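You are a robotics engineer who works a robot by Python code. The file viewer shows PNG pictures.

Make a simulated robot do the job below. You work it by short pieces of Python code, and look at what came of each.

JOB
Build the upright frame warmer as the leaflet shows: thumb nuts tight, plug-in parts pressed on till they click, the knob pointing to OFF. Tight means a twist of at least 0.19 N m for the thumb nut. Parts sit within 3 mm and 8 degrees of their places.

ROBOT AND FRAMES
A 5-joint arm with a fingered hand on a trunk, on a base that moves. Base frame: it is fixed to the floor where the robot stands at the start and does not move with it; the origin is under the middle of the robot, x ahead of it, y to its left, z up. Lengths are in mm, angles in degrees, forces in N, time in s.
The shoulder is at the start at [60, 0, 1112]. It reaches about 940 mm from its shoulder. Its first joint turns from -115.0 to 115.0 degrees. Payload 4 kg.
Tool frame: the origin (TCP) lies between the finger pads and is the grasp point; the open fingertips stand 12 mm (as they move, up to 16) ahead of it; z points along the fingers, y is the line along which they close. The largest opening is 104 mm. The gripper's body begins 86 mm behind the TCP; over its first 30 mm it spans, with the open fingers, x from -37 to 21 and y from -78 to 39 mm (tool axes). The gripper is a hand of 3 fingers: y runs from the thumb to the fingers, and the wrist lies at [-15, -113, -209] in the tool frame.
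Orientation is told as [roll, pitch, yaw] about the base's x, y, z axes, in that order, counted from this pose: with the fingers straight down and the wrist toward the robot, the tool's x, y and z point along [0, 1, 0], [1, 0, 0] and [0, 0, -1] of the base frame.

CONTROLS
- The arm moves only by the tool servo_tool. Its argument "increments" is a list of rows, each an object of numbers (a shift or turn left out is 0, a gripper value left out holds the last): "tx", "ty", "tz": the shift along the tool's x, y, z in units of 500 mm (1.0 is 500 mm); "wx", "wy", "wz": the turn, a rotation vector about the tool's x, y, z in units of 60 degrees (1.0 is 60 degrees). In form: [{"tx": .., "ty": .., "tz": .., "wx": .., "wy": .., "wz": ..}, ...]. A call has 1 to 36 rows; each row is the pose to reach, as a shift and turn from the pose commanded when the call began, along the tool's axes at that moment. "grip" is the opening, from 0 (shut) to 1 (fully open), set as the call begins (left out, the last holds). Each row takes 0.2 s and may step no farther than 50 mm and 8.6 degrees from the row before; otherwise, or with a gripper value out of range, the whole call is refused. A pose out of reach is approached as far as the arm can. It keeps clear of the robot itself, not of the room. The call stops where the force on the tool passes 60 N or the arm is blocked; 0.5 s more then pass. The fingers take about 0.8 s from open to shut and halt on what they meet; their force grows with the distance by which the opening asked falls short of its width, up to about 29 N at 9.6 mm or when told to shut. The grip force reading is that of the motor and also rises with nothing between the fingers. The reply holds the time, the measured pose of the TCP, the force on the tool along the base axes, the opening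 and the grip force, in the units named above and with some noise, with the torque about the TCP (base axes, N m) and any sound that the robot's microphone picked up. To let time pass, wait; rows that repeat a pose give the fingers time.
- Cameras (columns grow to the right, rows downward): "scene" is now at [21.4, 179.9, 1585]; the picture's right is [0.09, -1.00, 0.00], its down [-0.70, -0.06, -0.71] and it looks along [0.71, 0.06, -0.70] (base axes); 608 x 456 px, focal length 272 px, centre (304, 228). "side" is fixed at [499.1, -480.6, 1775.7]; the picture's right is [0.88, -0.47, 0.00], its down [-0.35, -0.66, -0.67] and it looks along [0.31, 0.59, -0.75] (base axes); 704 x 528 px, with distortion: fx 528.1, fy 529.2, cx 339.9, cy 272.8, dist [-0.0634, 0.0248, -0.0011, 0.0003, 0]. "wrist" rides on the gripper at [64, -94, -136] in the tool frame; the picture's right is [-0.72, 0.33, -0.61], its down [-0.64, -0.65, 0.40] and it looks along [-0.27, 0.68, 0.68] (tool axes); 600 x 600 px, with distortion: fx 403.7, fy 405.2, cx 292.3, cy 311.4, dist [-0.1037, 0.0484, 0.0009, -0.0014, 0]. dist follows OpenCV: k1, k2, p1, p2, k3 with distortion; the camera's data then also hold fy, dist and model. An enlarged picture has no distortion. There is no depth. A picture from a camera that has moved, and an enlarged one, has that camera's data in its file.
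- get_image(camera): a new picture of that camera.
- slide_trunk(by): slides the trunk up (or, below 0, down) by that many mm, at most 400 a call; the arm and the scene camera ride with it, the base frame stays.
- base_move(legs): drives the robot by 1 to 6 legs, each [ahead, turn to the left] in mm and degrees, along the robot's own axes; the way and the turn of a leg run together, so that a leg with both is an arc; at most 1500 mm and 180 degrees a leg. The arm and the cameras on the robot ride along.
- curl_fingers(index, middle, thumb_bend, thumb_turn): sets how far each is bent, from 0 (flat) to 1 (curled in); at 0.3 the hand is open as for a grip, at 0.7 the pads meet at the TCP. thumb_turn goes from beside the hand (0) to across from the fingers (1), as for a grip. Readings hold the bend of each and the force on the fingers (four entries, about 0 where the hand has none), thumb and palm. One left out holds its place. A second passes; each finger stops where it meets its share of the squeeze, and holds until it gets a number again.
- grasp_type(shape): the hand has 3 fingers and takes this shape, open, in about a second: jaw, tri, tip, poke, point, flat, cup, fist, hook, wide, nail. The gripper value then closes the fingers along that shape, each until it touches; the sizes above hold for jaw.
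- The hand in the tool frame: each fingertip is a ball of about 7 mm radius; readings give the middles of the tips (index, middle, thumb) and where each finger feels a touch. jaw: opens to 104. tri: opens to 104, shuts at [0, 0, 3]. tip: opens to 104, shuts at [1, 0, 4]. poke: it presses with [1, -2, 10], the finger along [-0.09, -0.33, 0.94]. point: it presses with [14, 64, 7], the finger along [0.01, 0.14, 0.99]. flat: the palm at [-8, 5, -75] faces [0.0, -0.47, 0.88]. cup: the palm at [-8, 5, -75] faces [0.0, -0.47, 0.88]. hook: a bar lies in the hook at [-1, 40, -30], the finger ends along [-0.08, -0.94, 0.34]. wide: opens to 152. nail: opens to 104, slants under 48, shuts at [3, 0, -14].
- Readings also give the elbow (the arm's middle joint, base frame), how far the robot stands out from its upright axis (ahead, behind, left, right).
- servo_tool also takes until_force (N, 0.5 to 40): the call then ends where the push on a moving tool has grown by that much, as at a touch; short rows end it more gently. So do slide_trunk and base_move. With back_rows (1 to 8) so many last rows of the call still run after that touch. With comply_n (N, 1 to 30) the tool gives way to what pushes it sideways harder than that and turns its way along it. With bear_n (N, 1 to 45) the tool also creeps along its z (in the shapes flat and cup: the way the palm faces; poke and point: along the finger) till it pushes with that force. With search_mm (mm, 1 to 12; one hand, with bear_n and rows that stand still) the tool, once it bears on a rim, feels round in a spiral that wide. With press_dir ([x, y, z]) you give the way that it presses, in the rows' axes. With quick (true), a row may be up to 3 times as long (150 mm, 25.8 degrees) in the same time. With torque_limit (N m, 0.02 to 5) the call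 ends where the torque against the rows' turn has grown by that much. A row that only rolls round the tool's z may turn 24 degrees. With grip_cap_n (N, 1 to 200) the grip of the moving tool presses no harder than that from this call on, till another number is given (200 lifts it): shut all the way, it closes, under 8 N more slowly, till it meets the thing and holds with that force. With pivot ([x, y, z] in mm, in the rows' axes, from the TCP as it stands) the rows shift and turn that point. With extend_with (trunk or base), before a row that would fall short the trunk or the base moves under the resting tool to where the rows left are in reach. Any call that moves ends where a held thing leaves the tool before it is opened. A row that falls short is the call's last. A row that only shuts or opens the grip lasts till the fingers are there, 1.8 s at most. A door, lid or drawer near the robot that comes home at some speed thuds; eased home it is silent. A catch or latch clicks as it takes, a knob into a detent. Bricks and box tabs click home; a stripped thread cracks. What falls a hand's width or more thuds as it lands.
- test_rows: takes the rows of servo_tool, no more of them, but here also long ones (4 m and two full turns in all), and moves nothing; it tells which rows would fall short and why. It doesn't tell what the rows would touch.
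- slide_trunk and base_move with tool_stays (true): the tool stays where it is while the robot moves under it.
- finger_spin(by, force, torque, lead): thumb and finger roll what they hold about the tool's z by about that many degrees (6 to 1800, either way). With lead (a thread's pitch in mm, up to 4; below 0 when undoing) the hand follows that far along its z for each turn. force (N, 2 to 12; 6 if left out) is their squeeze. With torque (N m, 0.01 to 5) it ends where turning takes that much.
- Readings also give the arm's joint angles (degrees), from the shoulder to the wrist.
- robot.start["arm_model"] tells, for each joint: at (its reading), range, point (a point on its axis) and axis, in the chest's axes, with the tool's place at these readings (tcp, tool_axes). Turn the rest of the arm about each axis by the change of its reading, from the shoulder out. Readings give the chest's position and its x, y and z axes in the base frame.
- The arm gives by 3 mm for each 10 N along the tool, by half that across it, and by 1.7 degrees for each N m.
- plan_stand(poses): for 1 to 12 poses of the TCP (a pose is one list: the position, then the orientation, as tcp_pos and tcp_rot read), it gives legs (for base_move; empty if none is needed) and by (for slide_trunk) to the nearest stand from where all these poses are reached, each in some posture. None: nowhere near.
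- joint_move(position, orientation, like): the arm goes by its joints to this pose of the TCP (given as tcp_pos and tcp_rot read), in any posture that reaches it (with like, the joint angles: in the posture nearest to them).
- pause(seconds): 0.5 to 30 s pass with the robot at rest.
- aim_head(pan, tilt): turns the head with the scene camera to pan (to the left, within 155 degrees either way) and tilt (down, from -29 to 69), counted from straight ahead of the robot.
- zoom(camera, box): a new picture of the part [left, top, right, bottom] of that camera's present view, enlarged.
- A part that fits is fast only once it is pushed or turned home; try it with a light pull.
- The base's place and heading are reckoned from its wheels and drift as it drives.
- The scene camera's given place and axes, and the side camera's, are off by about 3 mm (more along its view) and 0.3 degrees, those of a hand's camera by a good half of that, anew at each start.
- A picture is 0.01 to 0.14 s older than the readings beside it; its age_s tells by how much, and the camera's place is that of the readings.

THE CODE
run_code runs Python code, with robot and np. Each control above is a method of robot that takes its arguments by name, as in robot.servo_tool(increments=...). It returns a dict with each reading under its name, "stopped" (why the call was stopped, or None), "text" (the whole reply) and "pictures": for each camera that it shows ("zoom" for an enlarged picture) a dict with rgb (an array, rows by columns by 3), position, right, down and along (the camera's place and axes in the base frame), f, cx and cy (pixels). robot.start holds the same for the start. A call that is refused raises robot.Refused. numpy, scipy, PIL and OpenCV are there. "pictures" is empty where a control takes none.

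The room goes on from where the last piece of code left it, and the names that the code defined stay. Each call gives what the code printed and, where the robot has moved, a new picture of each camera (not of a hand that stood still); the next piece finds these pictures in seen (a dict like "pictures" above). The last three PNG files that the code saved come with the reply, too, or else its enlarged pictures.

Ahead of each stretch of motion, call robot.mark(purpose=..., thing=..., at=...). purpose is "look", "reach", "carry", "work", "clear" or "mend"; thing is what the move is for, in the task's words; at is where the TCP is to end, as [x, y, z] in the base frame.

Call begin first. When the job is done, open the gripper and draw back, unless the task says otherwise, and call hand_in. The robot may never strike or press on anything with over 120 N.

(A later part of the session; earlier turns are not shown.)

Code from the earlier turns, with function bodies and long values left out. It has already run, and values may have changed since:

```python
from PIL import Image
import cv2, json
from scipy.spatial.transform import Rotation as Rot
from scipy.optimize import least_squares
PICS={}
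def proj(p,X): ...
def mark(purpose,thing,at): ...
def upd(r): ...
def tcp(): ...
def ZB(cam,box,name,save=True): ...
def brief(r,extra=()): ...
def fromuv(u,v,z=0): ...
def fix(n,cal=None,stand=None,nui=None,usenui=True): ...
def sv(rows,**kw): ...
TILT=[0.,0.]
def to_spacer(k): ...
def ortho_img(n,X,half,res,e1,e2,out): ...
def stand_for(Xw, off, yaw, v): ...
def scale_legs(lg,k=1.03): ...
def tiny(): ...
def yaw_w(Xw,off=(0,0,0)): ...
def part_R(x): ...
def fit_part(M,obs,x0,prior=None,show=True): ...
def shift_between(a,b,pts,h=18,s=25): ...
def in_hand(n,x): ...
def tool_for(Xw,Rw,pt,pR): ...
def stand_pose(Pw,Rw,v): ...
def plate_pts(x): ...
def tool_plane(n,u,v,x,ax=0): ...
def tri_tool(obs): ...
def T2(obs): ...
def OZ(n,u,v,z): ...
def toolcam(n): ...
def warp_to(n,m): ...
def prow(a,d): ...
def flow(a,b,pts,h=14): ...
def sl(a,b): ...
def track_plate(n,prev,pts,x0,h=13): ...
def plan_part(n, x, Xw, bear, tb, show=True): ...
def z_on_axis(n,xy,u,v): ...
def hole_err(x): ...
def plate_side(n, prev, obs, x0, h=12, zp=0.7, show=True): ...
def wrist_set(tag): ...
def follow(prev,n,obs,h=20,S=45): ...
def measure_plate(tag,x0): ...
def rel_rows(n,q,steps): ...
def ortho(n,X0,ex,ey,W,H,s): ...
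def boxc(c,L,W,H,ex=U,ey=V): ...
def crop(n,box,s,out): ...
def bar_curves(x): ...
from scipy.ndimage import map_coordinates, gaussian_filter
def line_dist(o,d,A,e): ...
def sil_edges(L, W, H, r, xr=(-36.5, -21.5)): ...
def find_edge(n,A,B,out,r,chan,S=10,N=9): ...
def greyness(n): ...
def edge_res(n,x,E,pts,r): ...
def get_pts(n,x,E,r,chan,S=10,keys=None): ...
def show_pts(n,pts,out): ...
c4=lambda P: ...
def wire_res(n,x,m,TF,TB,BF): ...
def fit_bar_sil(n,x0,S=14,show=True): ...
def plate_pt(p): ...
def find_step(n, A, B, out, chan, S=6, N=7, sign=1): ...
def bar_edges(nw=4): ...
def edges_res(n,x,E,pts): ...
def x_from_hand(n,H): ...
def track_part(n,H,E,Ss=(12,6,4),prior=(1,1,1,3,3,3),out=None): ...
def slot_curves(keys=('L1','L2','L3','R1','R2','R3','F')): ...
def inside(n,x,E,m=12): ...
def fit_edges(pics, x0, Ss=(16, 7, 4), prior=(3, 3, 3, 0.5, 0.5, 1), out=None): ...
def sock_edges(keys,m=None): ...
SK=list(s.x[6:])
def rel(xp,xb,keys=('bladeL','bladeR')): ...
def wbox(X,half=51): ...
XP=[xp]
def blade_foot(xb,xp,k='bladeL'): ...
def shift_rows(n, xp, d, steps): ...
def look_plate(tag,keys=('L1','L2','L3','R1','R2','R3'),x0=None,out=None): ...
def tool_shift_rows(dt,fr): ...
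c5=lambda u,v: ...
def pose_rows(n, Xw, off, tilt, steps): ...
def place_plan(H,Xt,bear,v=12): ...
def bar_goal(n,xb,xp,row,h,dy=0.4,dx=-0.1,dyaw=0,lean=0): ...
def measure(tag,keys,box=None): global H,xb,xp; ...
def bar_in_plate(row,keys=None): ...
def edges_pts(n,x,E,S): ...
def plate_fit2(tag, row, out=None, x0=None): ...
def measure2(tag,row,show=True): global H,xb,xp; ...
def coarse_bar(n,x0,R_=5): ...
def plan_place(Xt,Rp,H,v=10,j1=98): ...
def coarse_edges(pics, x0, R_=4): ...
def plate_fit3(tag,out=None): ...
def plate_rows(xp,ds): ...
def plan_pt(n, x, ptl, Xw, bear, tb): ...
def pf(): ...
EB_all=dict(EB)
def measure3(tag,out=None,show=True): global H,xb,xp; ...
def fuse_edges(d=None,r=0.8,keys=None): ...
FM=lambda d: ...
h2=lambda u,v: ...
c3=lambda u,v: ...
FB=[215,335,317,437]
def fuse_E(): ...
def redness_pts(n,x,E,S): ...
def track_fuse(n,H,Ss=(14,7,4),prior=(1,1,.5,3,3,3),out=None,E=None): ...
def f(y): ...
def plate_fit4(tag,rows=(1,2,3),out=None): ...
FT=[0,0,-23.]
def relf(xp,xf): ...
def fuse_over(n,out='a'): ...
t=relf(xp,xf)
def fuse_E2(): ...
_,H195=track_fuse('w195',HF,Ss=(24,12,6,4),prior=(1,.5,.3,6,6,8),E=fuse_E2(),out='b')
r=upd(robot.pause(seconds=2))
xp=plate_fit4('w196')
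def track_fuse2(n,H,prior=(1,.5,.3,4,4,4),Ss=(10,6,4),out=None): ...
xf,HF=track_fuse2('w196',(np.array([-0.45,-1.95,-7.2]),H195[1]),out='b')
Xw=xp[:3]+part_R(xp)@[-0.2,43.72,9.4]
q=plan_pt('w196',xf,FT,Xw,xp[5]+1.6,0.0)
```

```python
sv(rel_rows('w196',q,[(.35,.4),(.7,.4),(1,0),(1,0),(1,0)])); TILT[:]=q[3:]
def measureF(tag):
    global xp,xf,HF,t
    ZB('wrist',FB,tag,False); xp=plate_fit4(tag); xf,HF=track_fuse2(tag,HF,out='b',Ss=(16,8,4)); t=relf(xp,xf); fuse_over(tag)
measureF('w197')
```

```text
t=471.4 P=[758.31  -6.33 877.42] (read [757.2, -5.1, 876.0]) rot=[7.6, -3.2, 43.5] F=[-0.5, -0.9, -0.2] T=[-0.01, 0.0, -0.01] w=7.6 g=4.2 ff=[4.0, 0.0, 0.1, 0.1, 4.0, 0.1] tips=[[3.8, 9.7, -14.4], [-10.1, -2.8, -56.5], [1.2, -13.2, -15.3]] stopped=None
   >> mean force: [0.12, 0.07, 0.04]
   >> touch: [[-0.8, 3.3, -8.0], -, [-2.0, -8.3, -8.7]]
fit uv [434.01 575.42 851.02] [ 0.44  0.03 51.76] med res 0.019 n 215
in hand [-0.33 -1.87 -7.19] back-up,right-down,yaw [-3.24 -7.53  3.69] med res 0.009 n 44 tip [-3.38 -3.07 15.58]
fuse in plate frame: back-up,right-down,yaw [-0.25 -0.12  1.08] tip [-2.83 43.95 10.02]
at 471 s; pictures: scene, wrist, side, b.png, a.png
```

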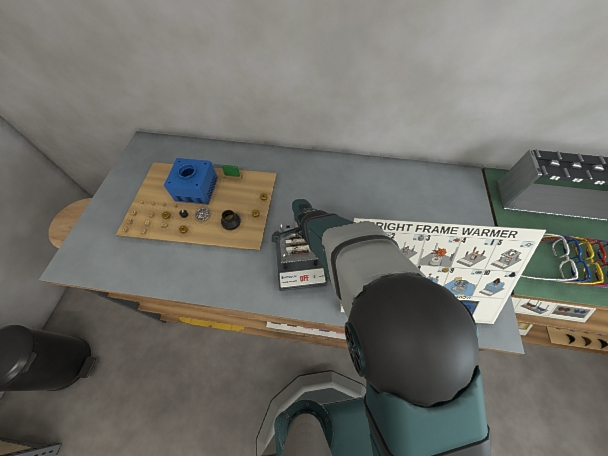

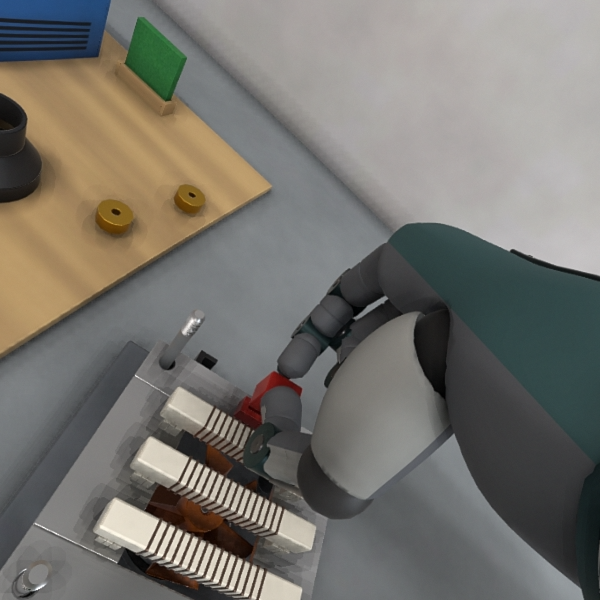

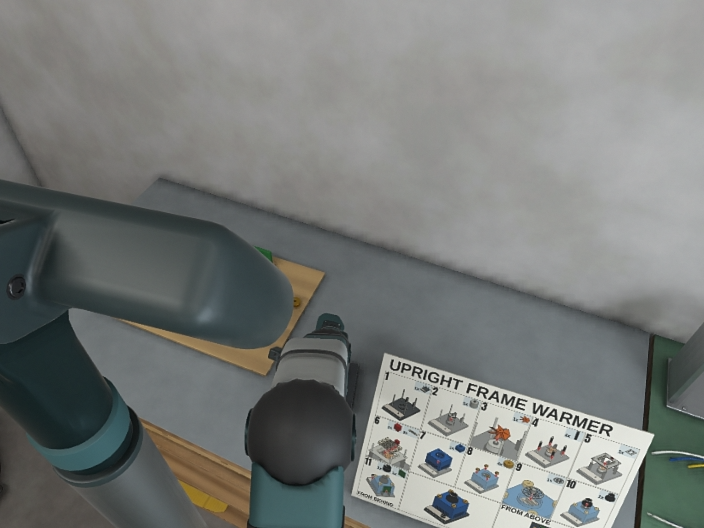

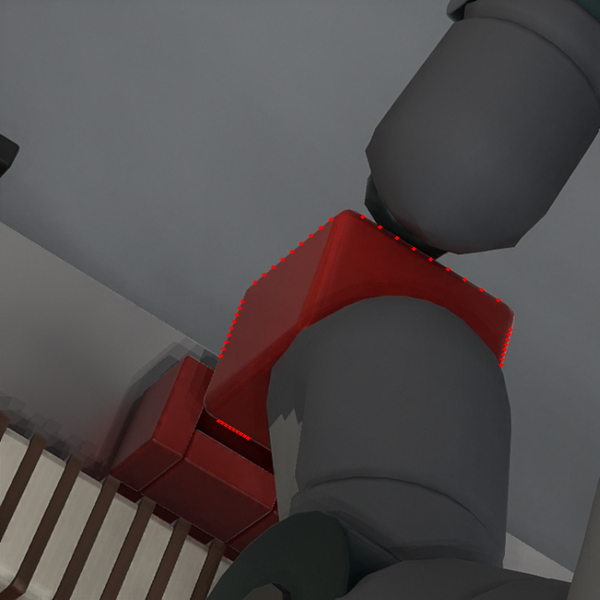

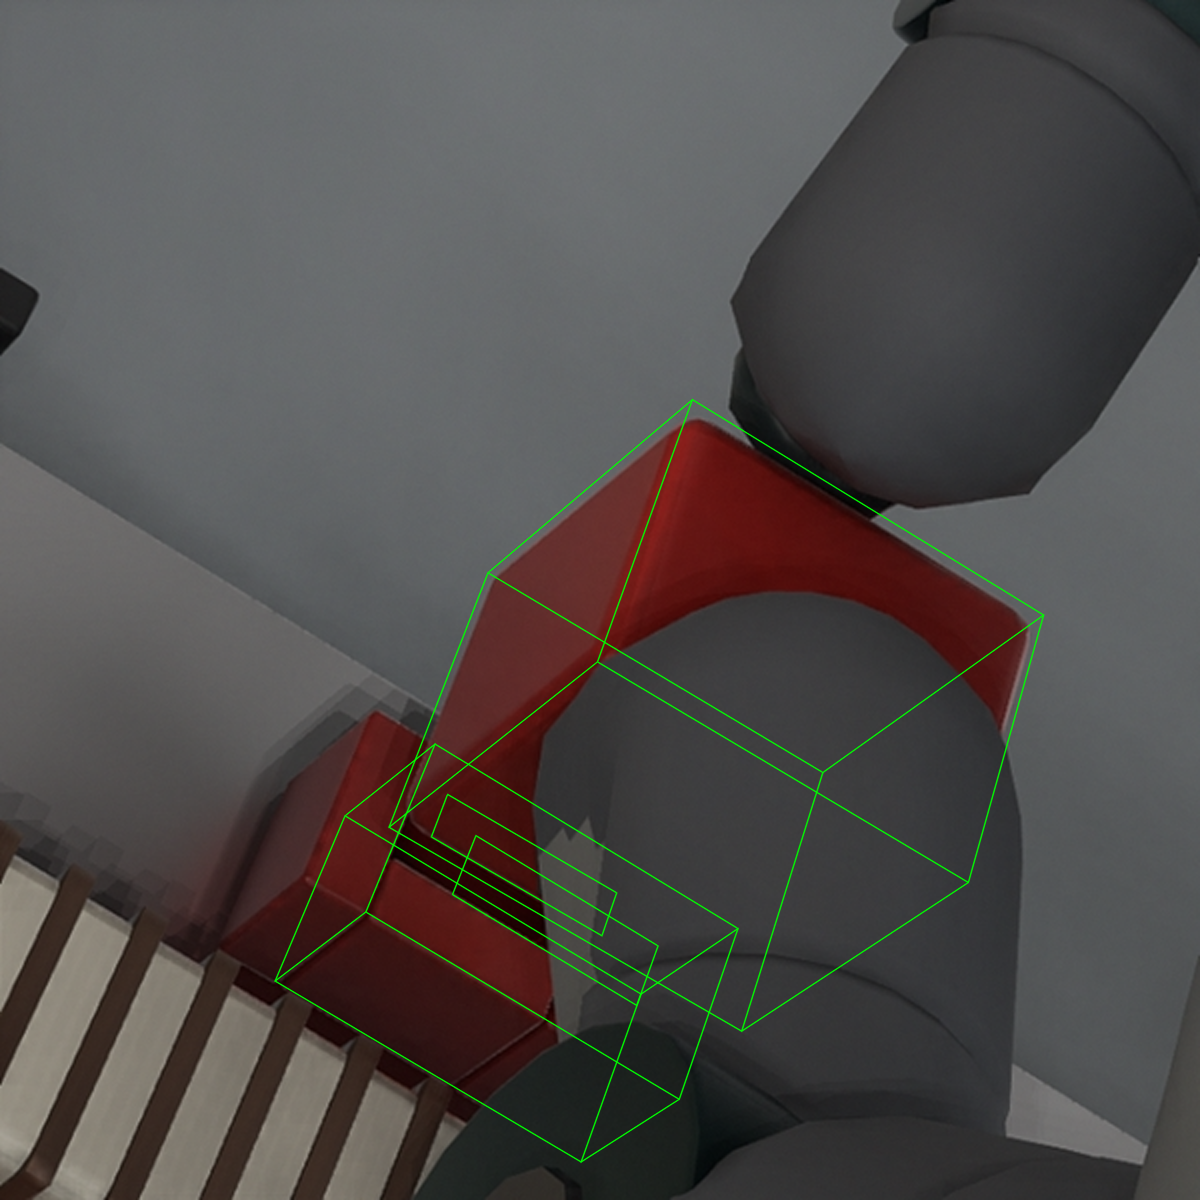

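```python
def bar_in_plate(row,keys=None):
    o=np.array([-0.08,(2-row)*SK[0]+0.42,19.55]); return {f'b{row}{k}':(np.array(A)+o,np.array(B)+o,o_,r) for k,(A,B,o_,r) in EB_all.items() if keys is None or k in keys}
def plate_fit4(tag,rows=(1,2,3),out=None):
    x0=np.r_[fromuv(431.2,575.5,851.0),0.3,0,51.8]; R=part_R(x0); pics={}
    for row in rows:
        n=f'{tag}nb{row}'; ZB('wrist',wbox(x0[:3]+R@[-24,(2-row)*SK[0],15]),n,False); pics[n]=bar_in_plate(row)
    x=fit_edges(pics,coarse_edges(pics,x0,2.6),Ss=(7,5,4),prior=(3,3,3,.3,.3,1),out=out); XP[0]=x; return x
measureF('w198')
```

```text
fit uv [431.25 575.05 850.88] [ 0.85 -0.39 51.84] med res 0.023 n 270
in hand [-0.33 -1.86 -7.18] back-up,right-down,yaw [-3.28 -7.52  3.68] med res 0.011 n 44 tip [-3.39 -3.08 15.58]
fuse in plate frame: back-up,right-down,yaw [-0.7   0.3   0.99] tip [ 0.08 43.76  9.84]
at 471 s; pictures: b.png, a.png
```

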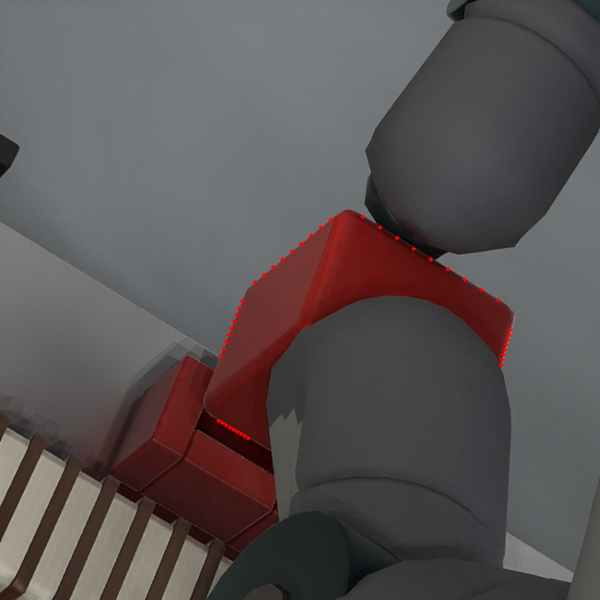

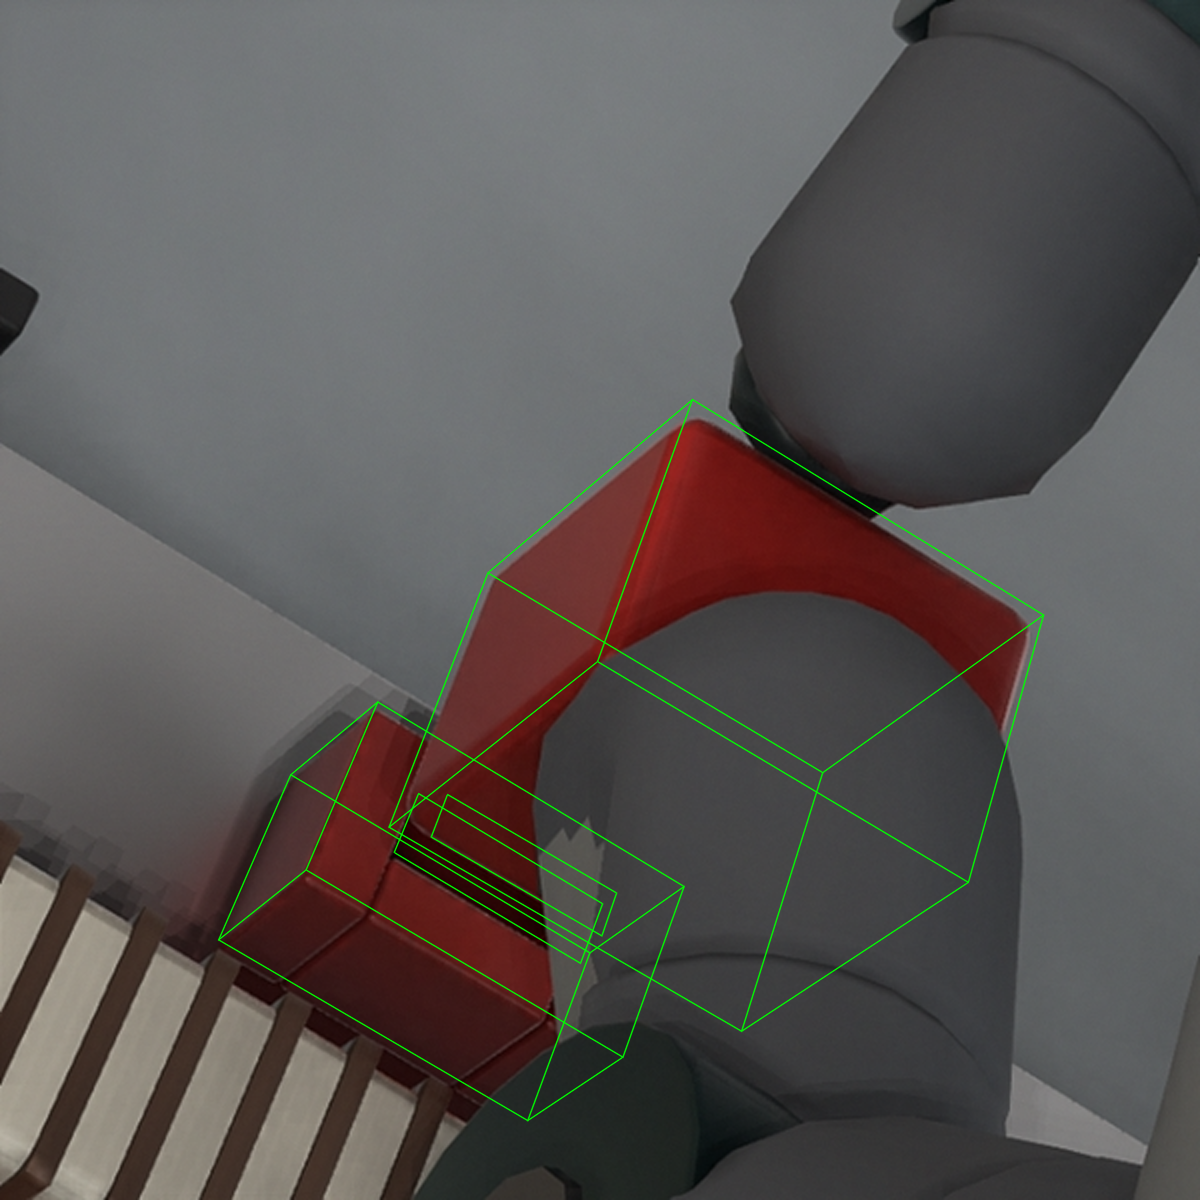

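```python
mark('work','fuse',tcp()-[0,0,9])
sv(plate_rows(xp,[(-.3,-.22,-.6),(-.3,-.22,-1.5),(-.3,-.22,-2.5),(-.3,-.22,-3.6),(-.3,-.22,-3.6),(-.3,-.22,-3.6)])); pf()
measureF('w199')
```

```text
t=472.7 P=[758.03  -5.09 875.12] (read [757.8, -5.8, 874.0]) rot=[7.6, -3.2, 43.5] F=[-0.9, 0.8, 0.3] T=[-0.01, 0.02, -0.02] w=7.6 g=4.5 ff=[3.8, 0.1, 0.0, 0.0, 3.9, 0.0] tips=[[3.8, 9.7, -14.4], [-10.1, -2.8, -56.5], [3.1, -13.0, -15.7]] stopped=None
   >> mean force: [-0.56, -0.15, -0.2]
   >> touch: [[0.2, 3.5, -8.8], -, [-0.5, -8.5, -7.8]]
force in plate axes [-0.3  -0.49 -0.2 ]
fit uv [430.14 576.17 851.99] [ 0.84 -0.33 51.86] med res 0.022 n 270
in hand [ 0.3  -1.62 -7.02] back-up,right-down,yaw [-3.49 -7.09 -3.01] med res 0.013 n 44 tip [-2.5  -3.09 15.76]
fuse in plate frame: back-up,right-down,yaw [-1.31  0.87 -5.6 ] tip [-1.08 43.1   6.4 ]
at 473 s; pictures: scene, wrist, side, b.png, a.png
```

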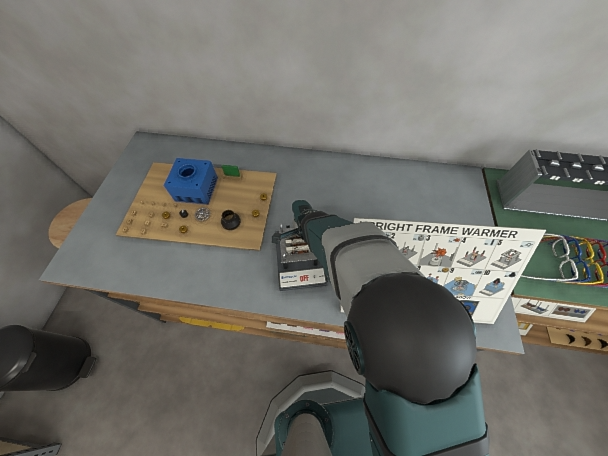

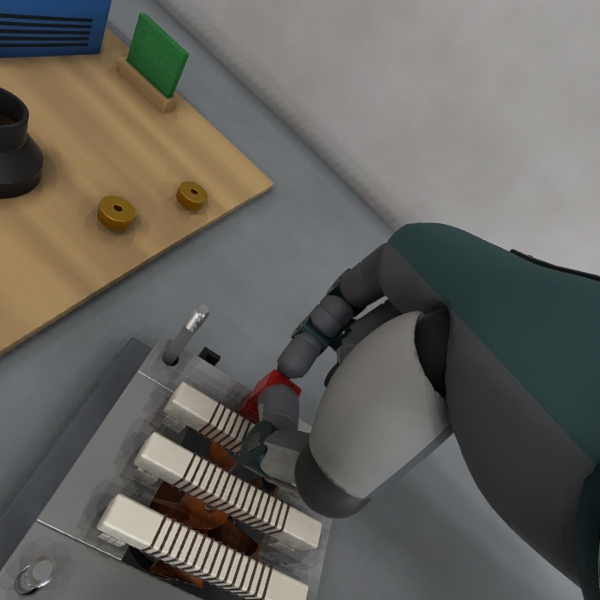

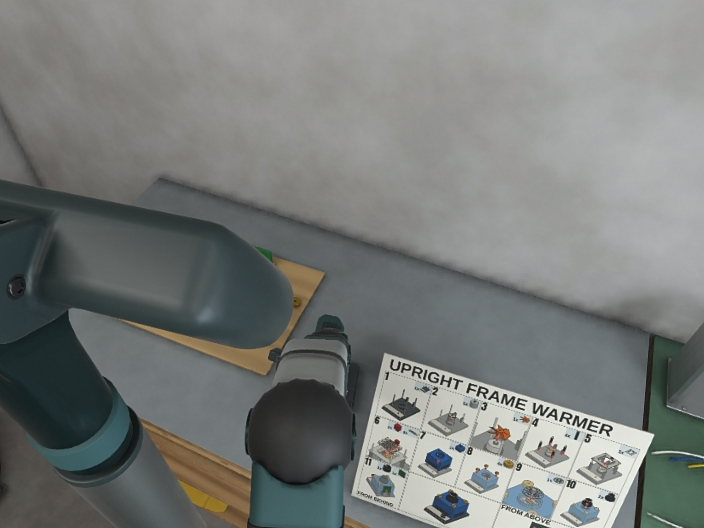

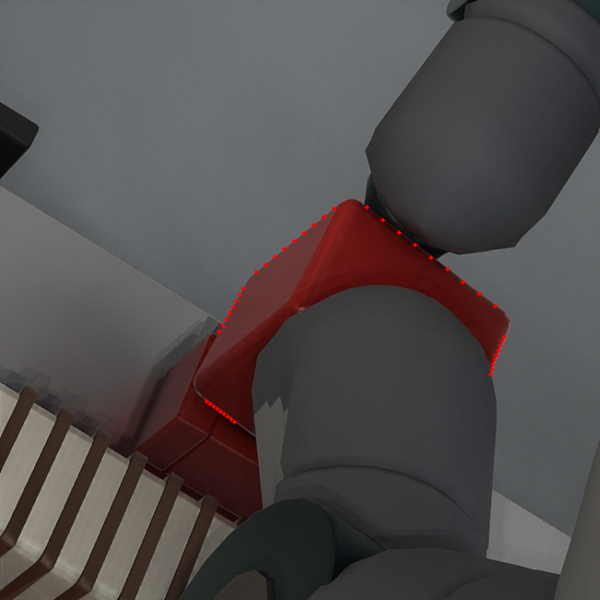

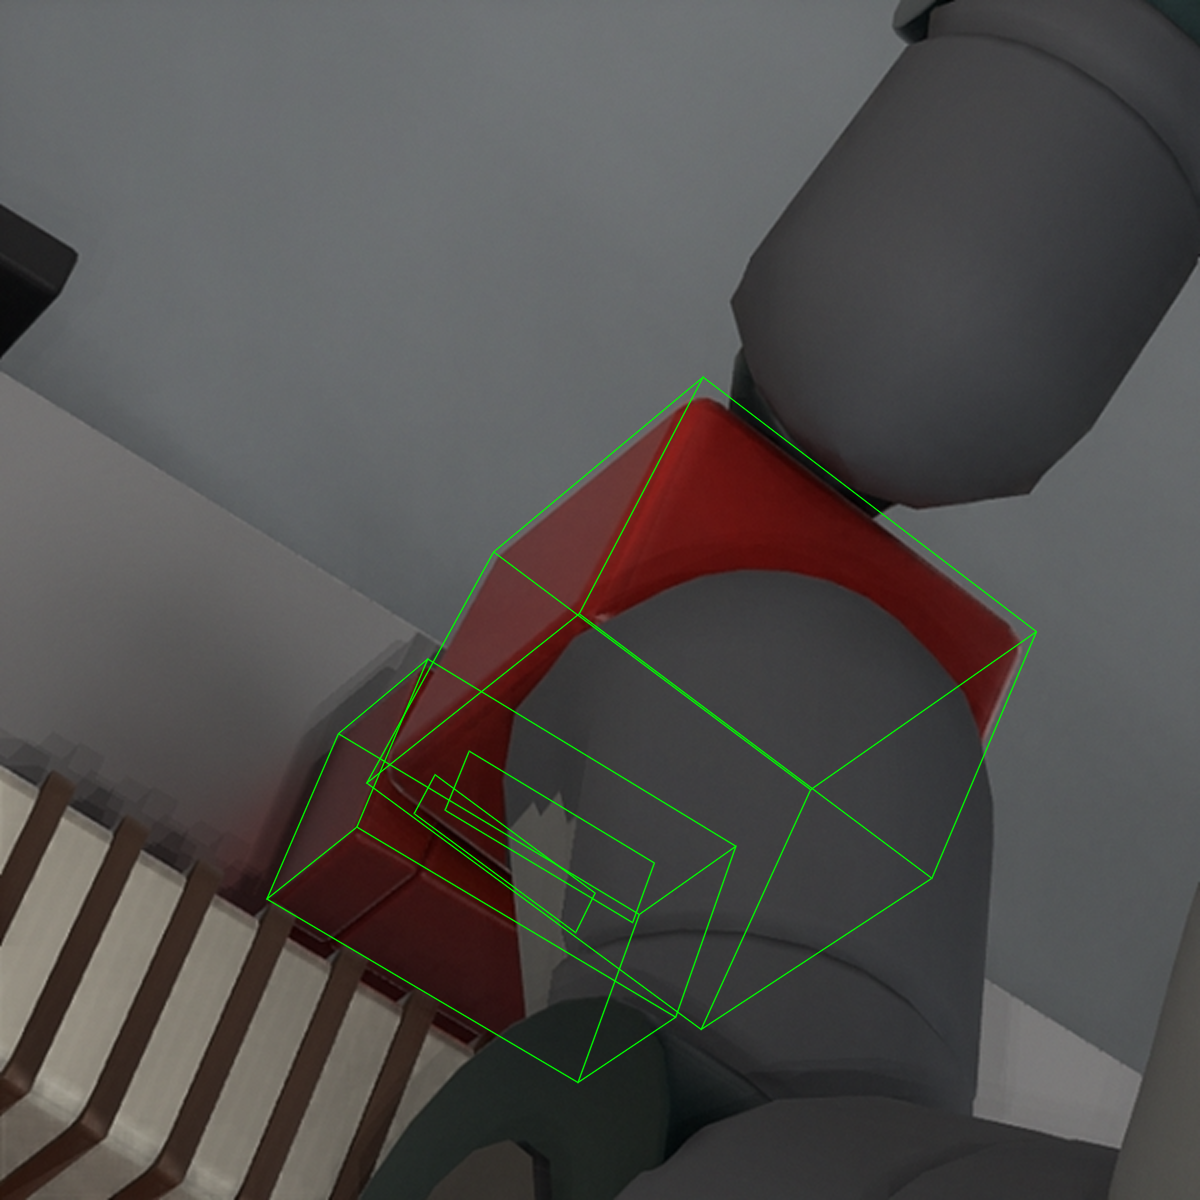

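```python
H192=(np.array([0.2,-1.95,-7.2]),np.diag([-1,1,-1.])@Rot.from_rotvec(np.radians([-1.7,-5.7,-1.95])).as_matrix())
x_=x_from_hand('w192',H192); q_=fix('s192'); R=part_R(x_)
im=cv2.resize(PICS['s192']['rgb'][240:330,315:405],None,fx=12,fy=12,interpolation=cv2.INTER_CUBIC); Image.fromarray(im).save('b.png')
for k,X in {'TBR':[7.6,5.6,-.3],'BBR':[7.6,5.6,-15.6],'BFR':[7.6,-5.6,-15.6],'TFR':[7.6,-5.6,-.3],'BFL':[-7.6,-5.6,-15.6],'tipFR5':[4,-1,-21],'tipFR7':[4,-1,-23],'tipBR7':[4,1,-23],'tipFR8':[4,-1,-24]}.items():
    print(k,((proj(q_,x_[:3]+R@np.array(X,float))-[315,240]+.5)*12).round())
```

```text
TBR [692. 175.]
BBR [877. 513.]
BFR [647. 762.]
TFR [459. 425.]
BFL [271. 644.]
tipFR5 [718. 749.]
tipFR7 [742. 792.]
tipBR7 [783. 748.]
tipFR8 [754. 814.]
at 473 s; pictures: b.png
```

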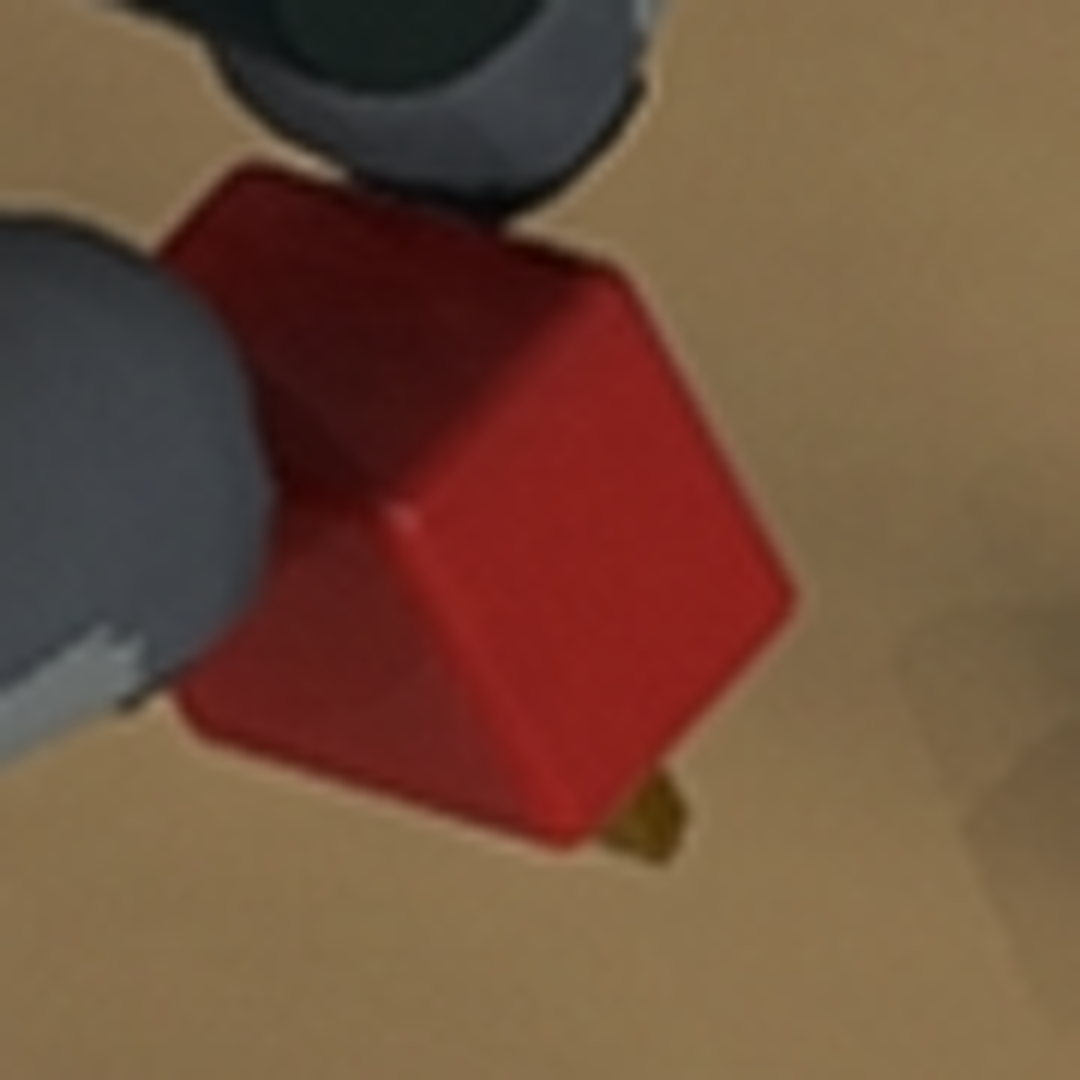

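```python
Xw=xp[:3]+part_R(xp)@[-0.55,43.4,4.4]
q=plan_pt('w199',xf,FT,Xw,xp[5]-3.0,0.0)
dz=q[2]-PICS['w199']['tcp'][2]
sv(rel_rows('w199',q,[(a,dz*(b-a)) for a,b in ((.35,.1),(.7,.3),(1,.6),(1,1),(1,1),(1,1))])); TILT[:]=q[3:]; pf()
measureF('w200')
```

```text
tcp [758.1  -4.8 873.1] shift [ 0.   0.3 -2. ] roll,pitch [ 5.47 -3.59] part right-down -1.53
t=474.0 P=[758.98  -5.19 872.2 ] (read [758.3, -4.6, 873.5]) rot=[5.6, -3.7, 46.3] F=[0.0, 0.0, 4.4] T=[0.02, 0.0, -0.02] w=8.1 g=5.1 ff=[6.2, 0.1, 0.0, 0.0, 5.4, 0.0] tips=[[3.8, 9.7, -14.4], [-10.1, -2.8, -56.5], [3.1, -12.4, -16.3]] stopped=None
   >> mean force: [0.06, -0.3, 4.23]
   >> touch: [[1.0, 5.4, -8.5], -, [-1.5, -7.1, -7.2]]
force in plate axes [ 0.25 -0.18  4.23]
fit uv [431.01 576.23 849.61] [ 0.79 -0.37 51.84] med res 0.024 n 274
in hand [ 0.38 -1.44 -7.51] back-up,right-down,yaw [-4.15 -4.93 -3.78] med res 0.014 n 44 tip [-1.54 -3.17 15.34]
fuse in plate frame: back-up,right-down,yaw [-1.43  0.98 -3.74] tip [-1.41 43.87  6.4 ]
at 474 s; pictures: scene, wrist, side, b.png, a.png
```

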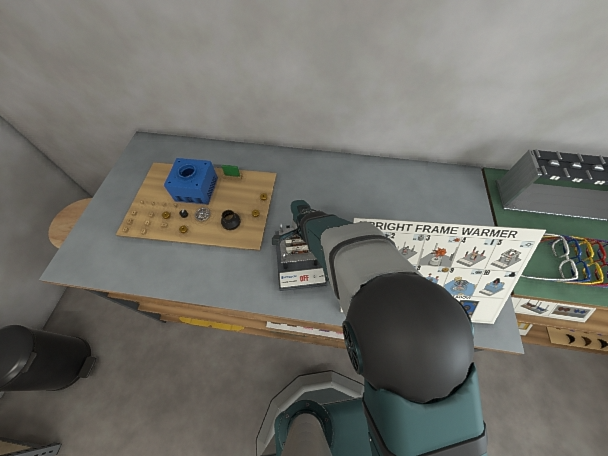

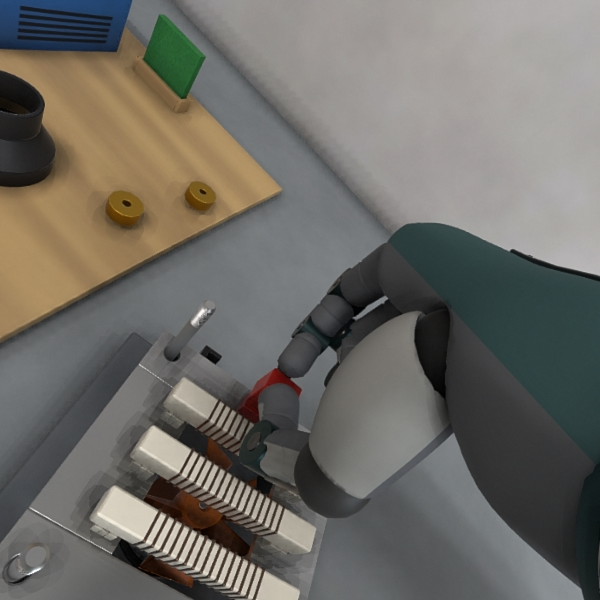

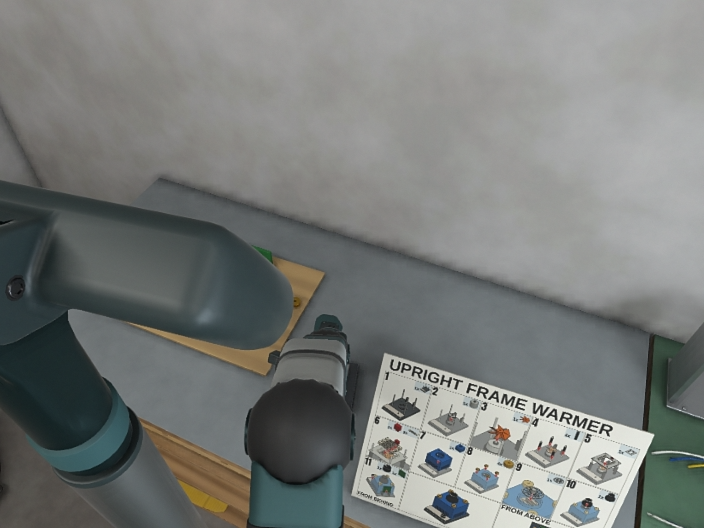

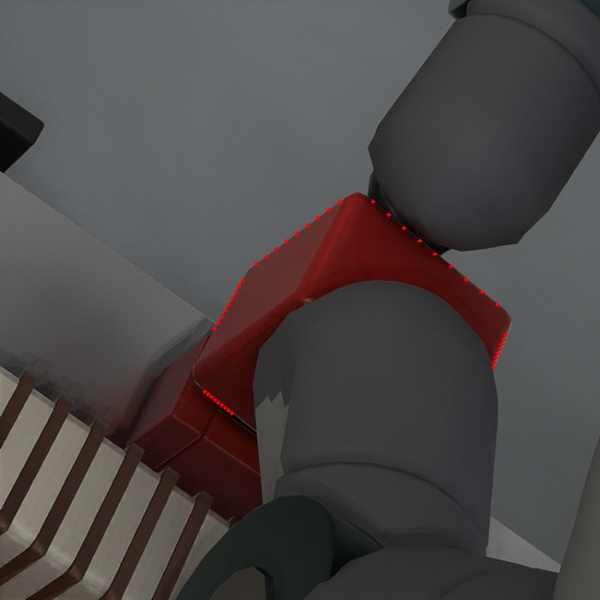

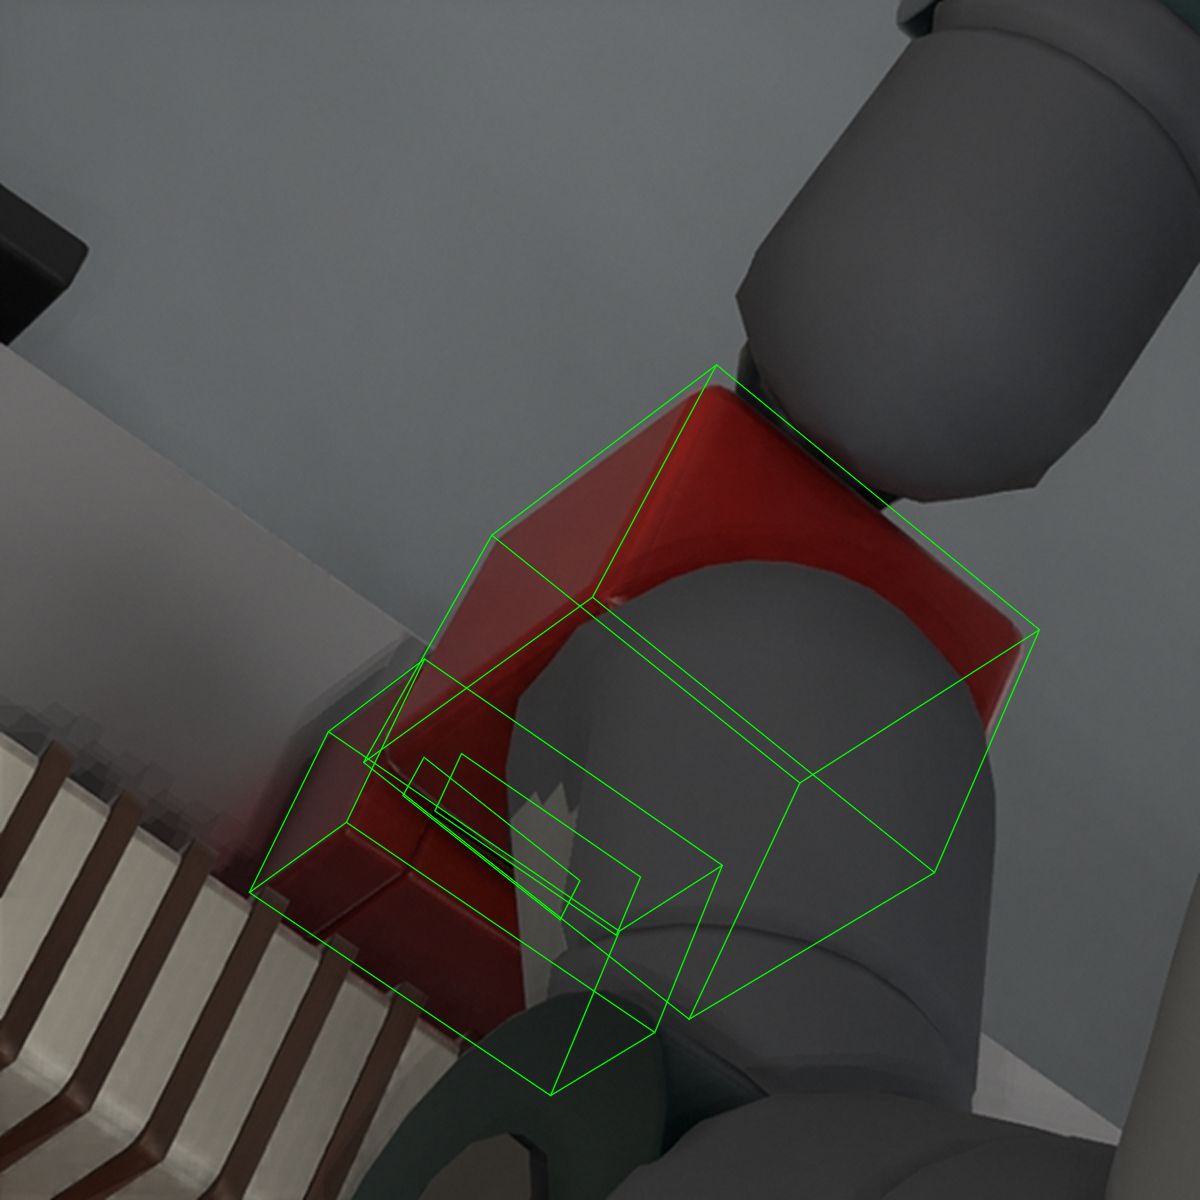

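```python
FT=[0,0,-21.6]
Xw=xp[:3]+part_R(xp)@[-0.1,43.7,8.0+2.9]     # the pressed arm springs back by about 2 mm
q=plan_pt('w200',xf,FT,Xw,xp[5]-2.0,-0.3)
dz=q[2]-PICS['w200']['tcp'][2]
sv(rel_rows('w200',q,[(a,dz*(b-a)) for a,b in ((0,.7),(.4,1),(1,1),(1,1),(1,1))])); TILT[:]=q[3:]; pf()
measureF('w201')
```

```text
tcp [759.4  -6.  875.3] shift [ 0.4 -0.8  3.1] roll,pitch [ 4.01 -3.96] part right-down -0.8
t=475.1 P=[758.34  -6.41 874.51] (read [759.4, -6.4, 874.3]) rot=[4.3, -3.8, 48.0] F=[0.2, 0.0, -0.1] T=[0.03, -0.01, 0.03] w=7.5 g=5.2 ff=[4.0, 0.0, 0.1, 0.0, 3.9, 0.0] tips=[[3.8, 9.7, -14.4], [-10.1, -2.8, -56.5], [1.8, -12.7, -14.4]] stopped=None
   >> mean force: [-0.17, -0.13, 0.16]
   >> touch: [[-0.8, 5.2, -7.9], -, [-1.7, -7.2, -7.9]]
force in plate axes [-0.03 -0.21  0.16]
fit uv [430.81 575.61 851.13] [ 0.75 -0.33 51.9 ] med res 0.02 n 273
in hand [-0.13 -1.53 -7.32] back-up,right-down,yaw [-4.7  -7.98  1.77] med res 0.014 n 42 tip [-3.15 -3.25 13.99]
fuse in plate frame: back-up,right-down,yaw [-1.47 -3.63  3.43] tip [ 1.5  43.06  8.44]
at 475 s; pictures: scene, wrist, side, b.png, a.png
```

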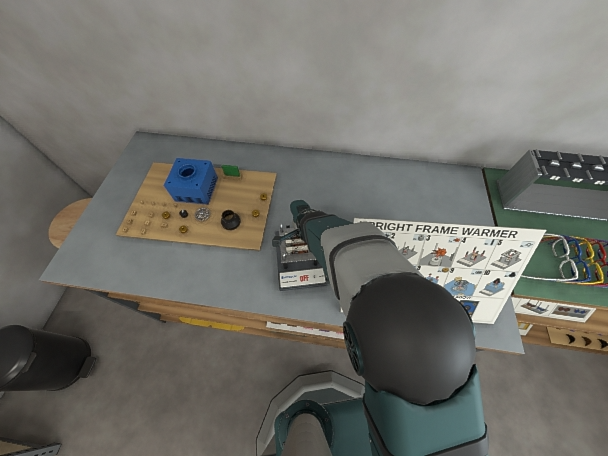

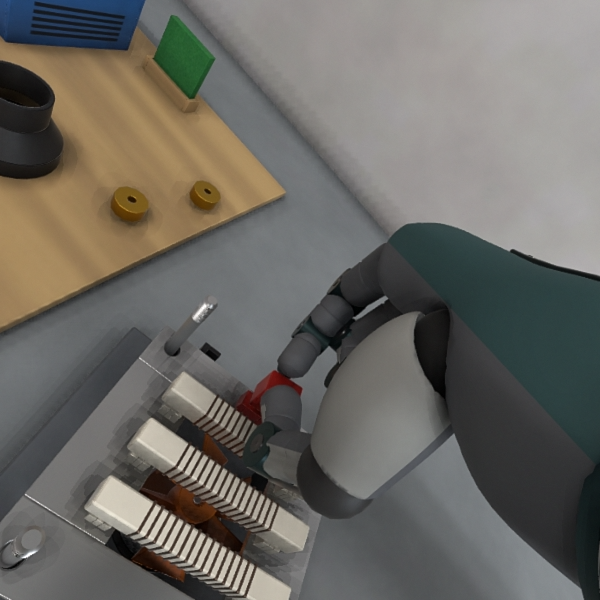

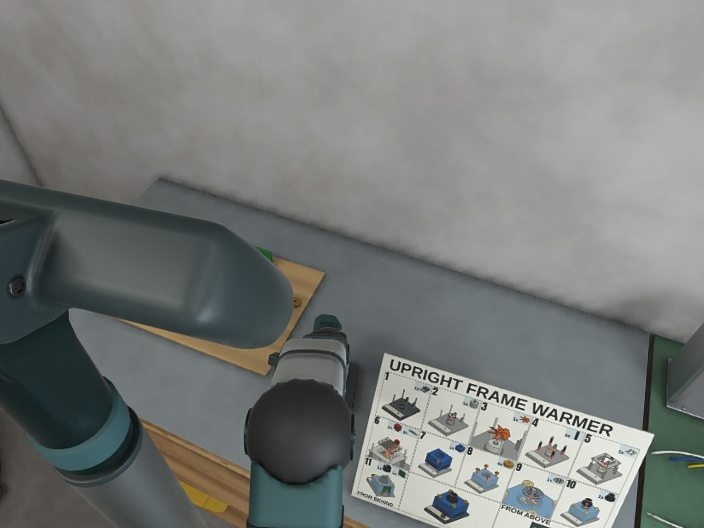

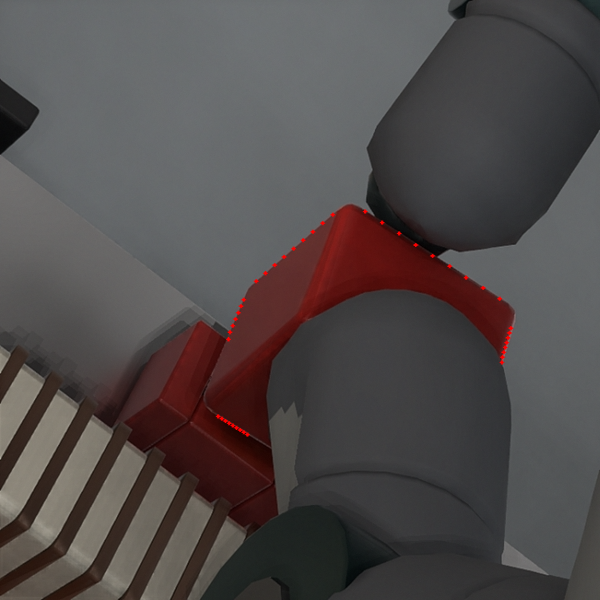

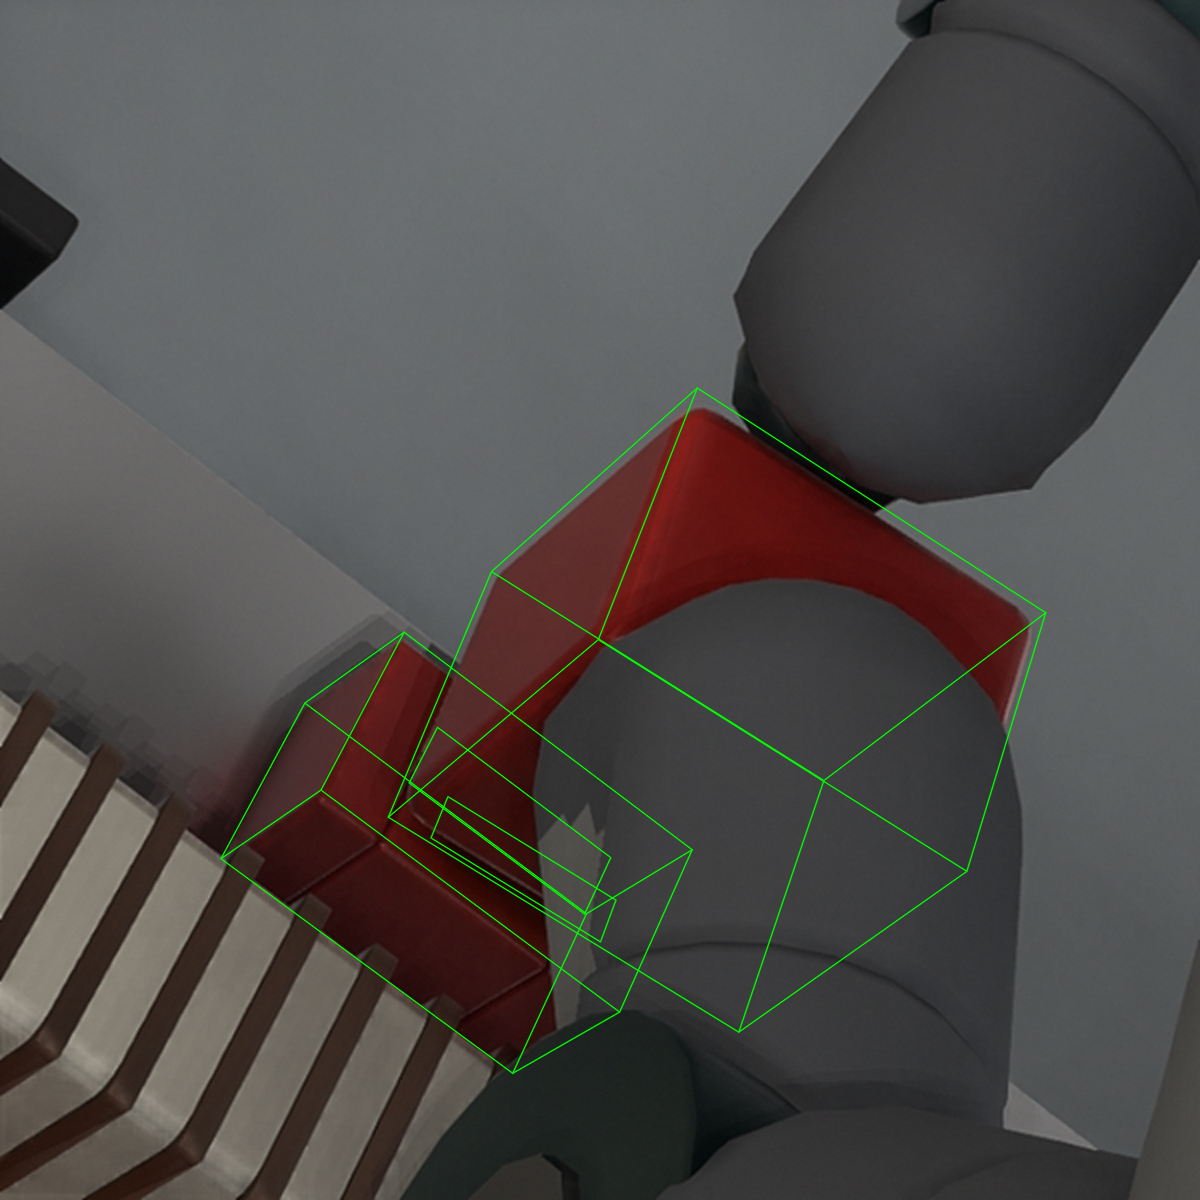

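```python
sv(plate_rows(xp,[(-.7,.5,0),(-1.0,.55,-.4),(-1.25,.55,-.9),(-1.55,.55,-1.3),(-1.75,.55,-1.7),(-1.75,.55,-1.7),(-1.75,.55,-1.7)])); pf()
measureF('w202')
```

```text
t=476.9 P=[756.93  -4.58 873.01] (read [757.4, -5.4, 872.7]) rot=[4.2, -3.9, 48.1] F=[0.4, -0.7, 2.4] T=[-0.04, 0.01, 0.0] w=7.9 g=5.0 ff=[5.0, 0.1, 0.1, 0.1, 5.2, 0.0] tips=[[3.8, 9.7, -14.4], [-10.1, -2.8, -56.5], [1.5, -11.9, -16.0]] stopped=None
   >> mean force: [0.25, -0.15, 2.89]
   >> touch: [[-0.3, 4.7, -8.1], -, [-2.1, -6.9, -7.8]]
force in plate axes [0.28 0.06 2.89]
fit uv [430.27 575.05 849.96] [ 0.86 -0.37 51.97] med res 0.024 n 274
in hand [-0.29 -1.31 -7.44] back-up,right-down,yaw [-5.98 -8.22  2.85] med res 0.017 n 43 tip [-3.43 -3.47 13.82]
fuse in plate frame: back-up,right-down,yaw [-2.68 -3.83  4.54] tip [ 0.22 43.66  8.16]
at 477 s; pictures: scene, wrist, side, b.png, a.png
```

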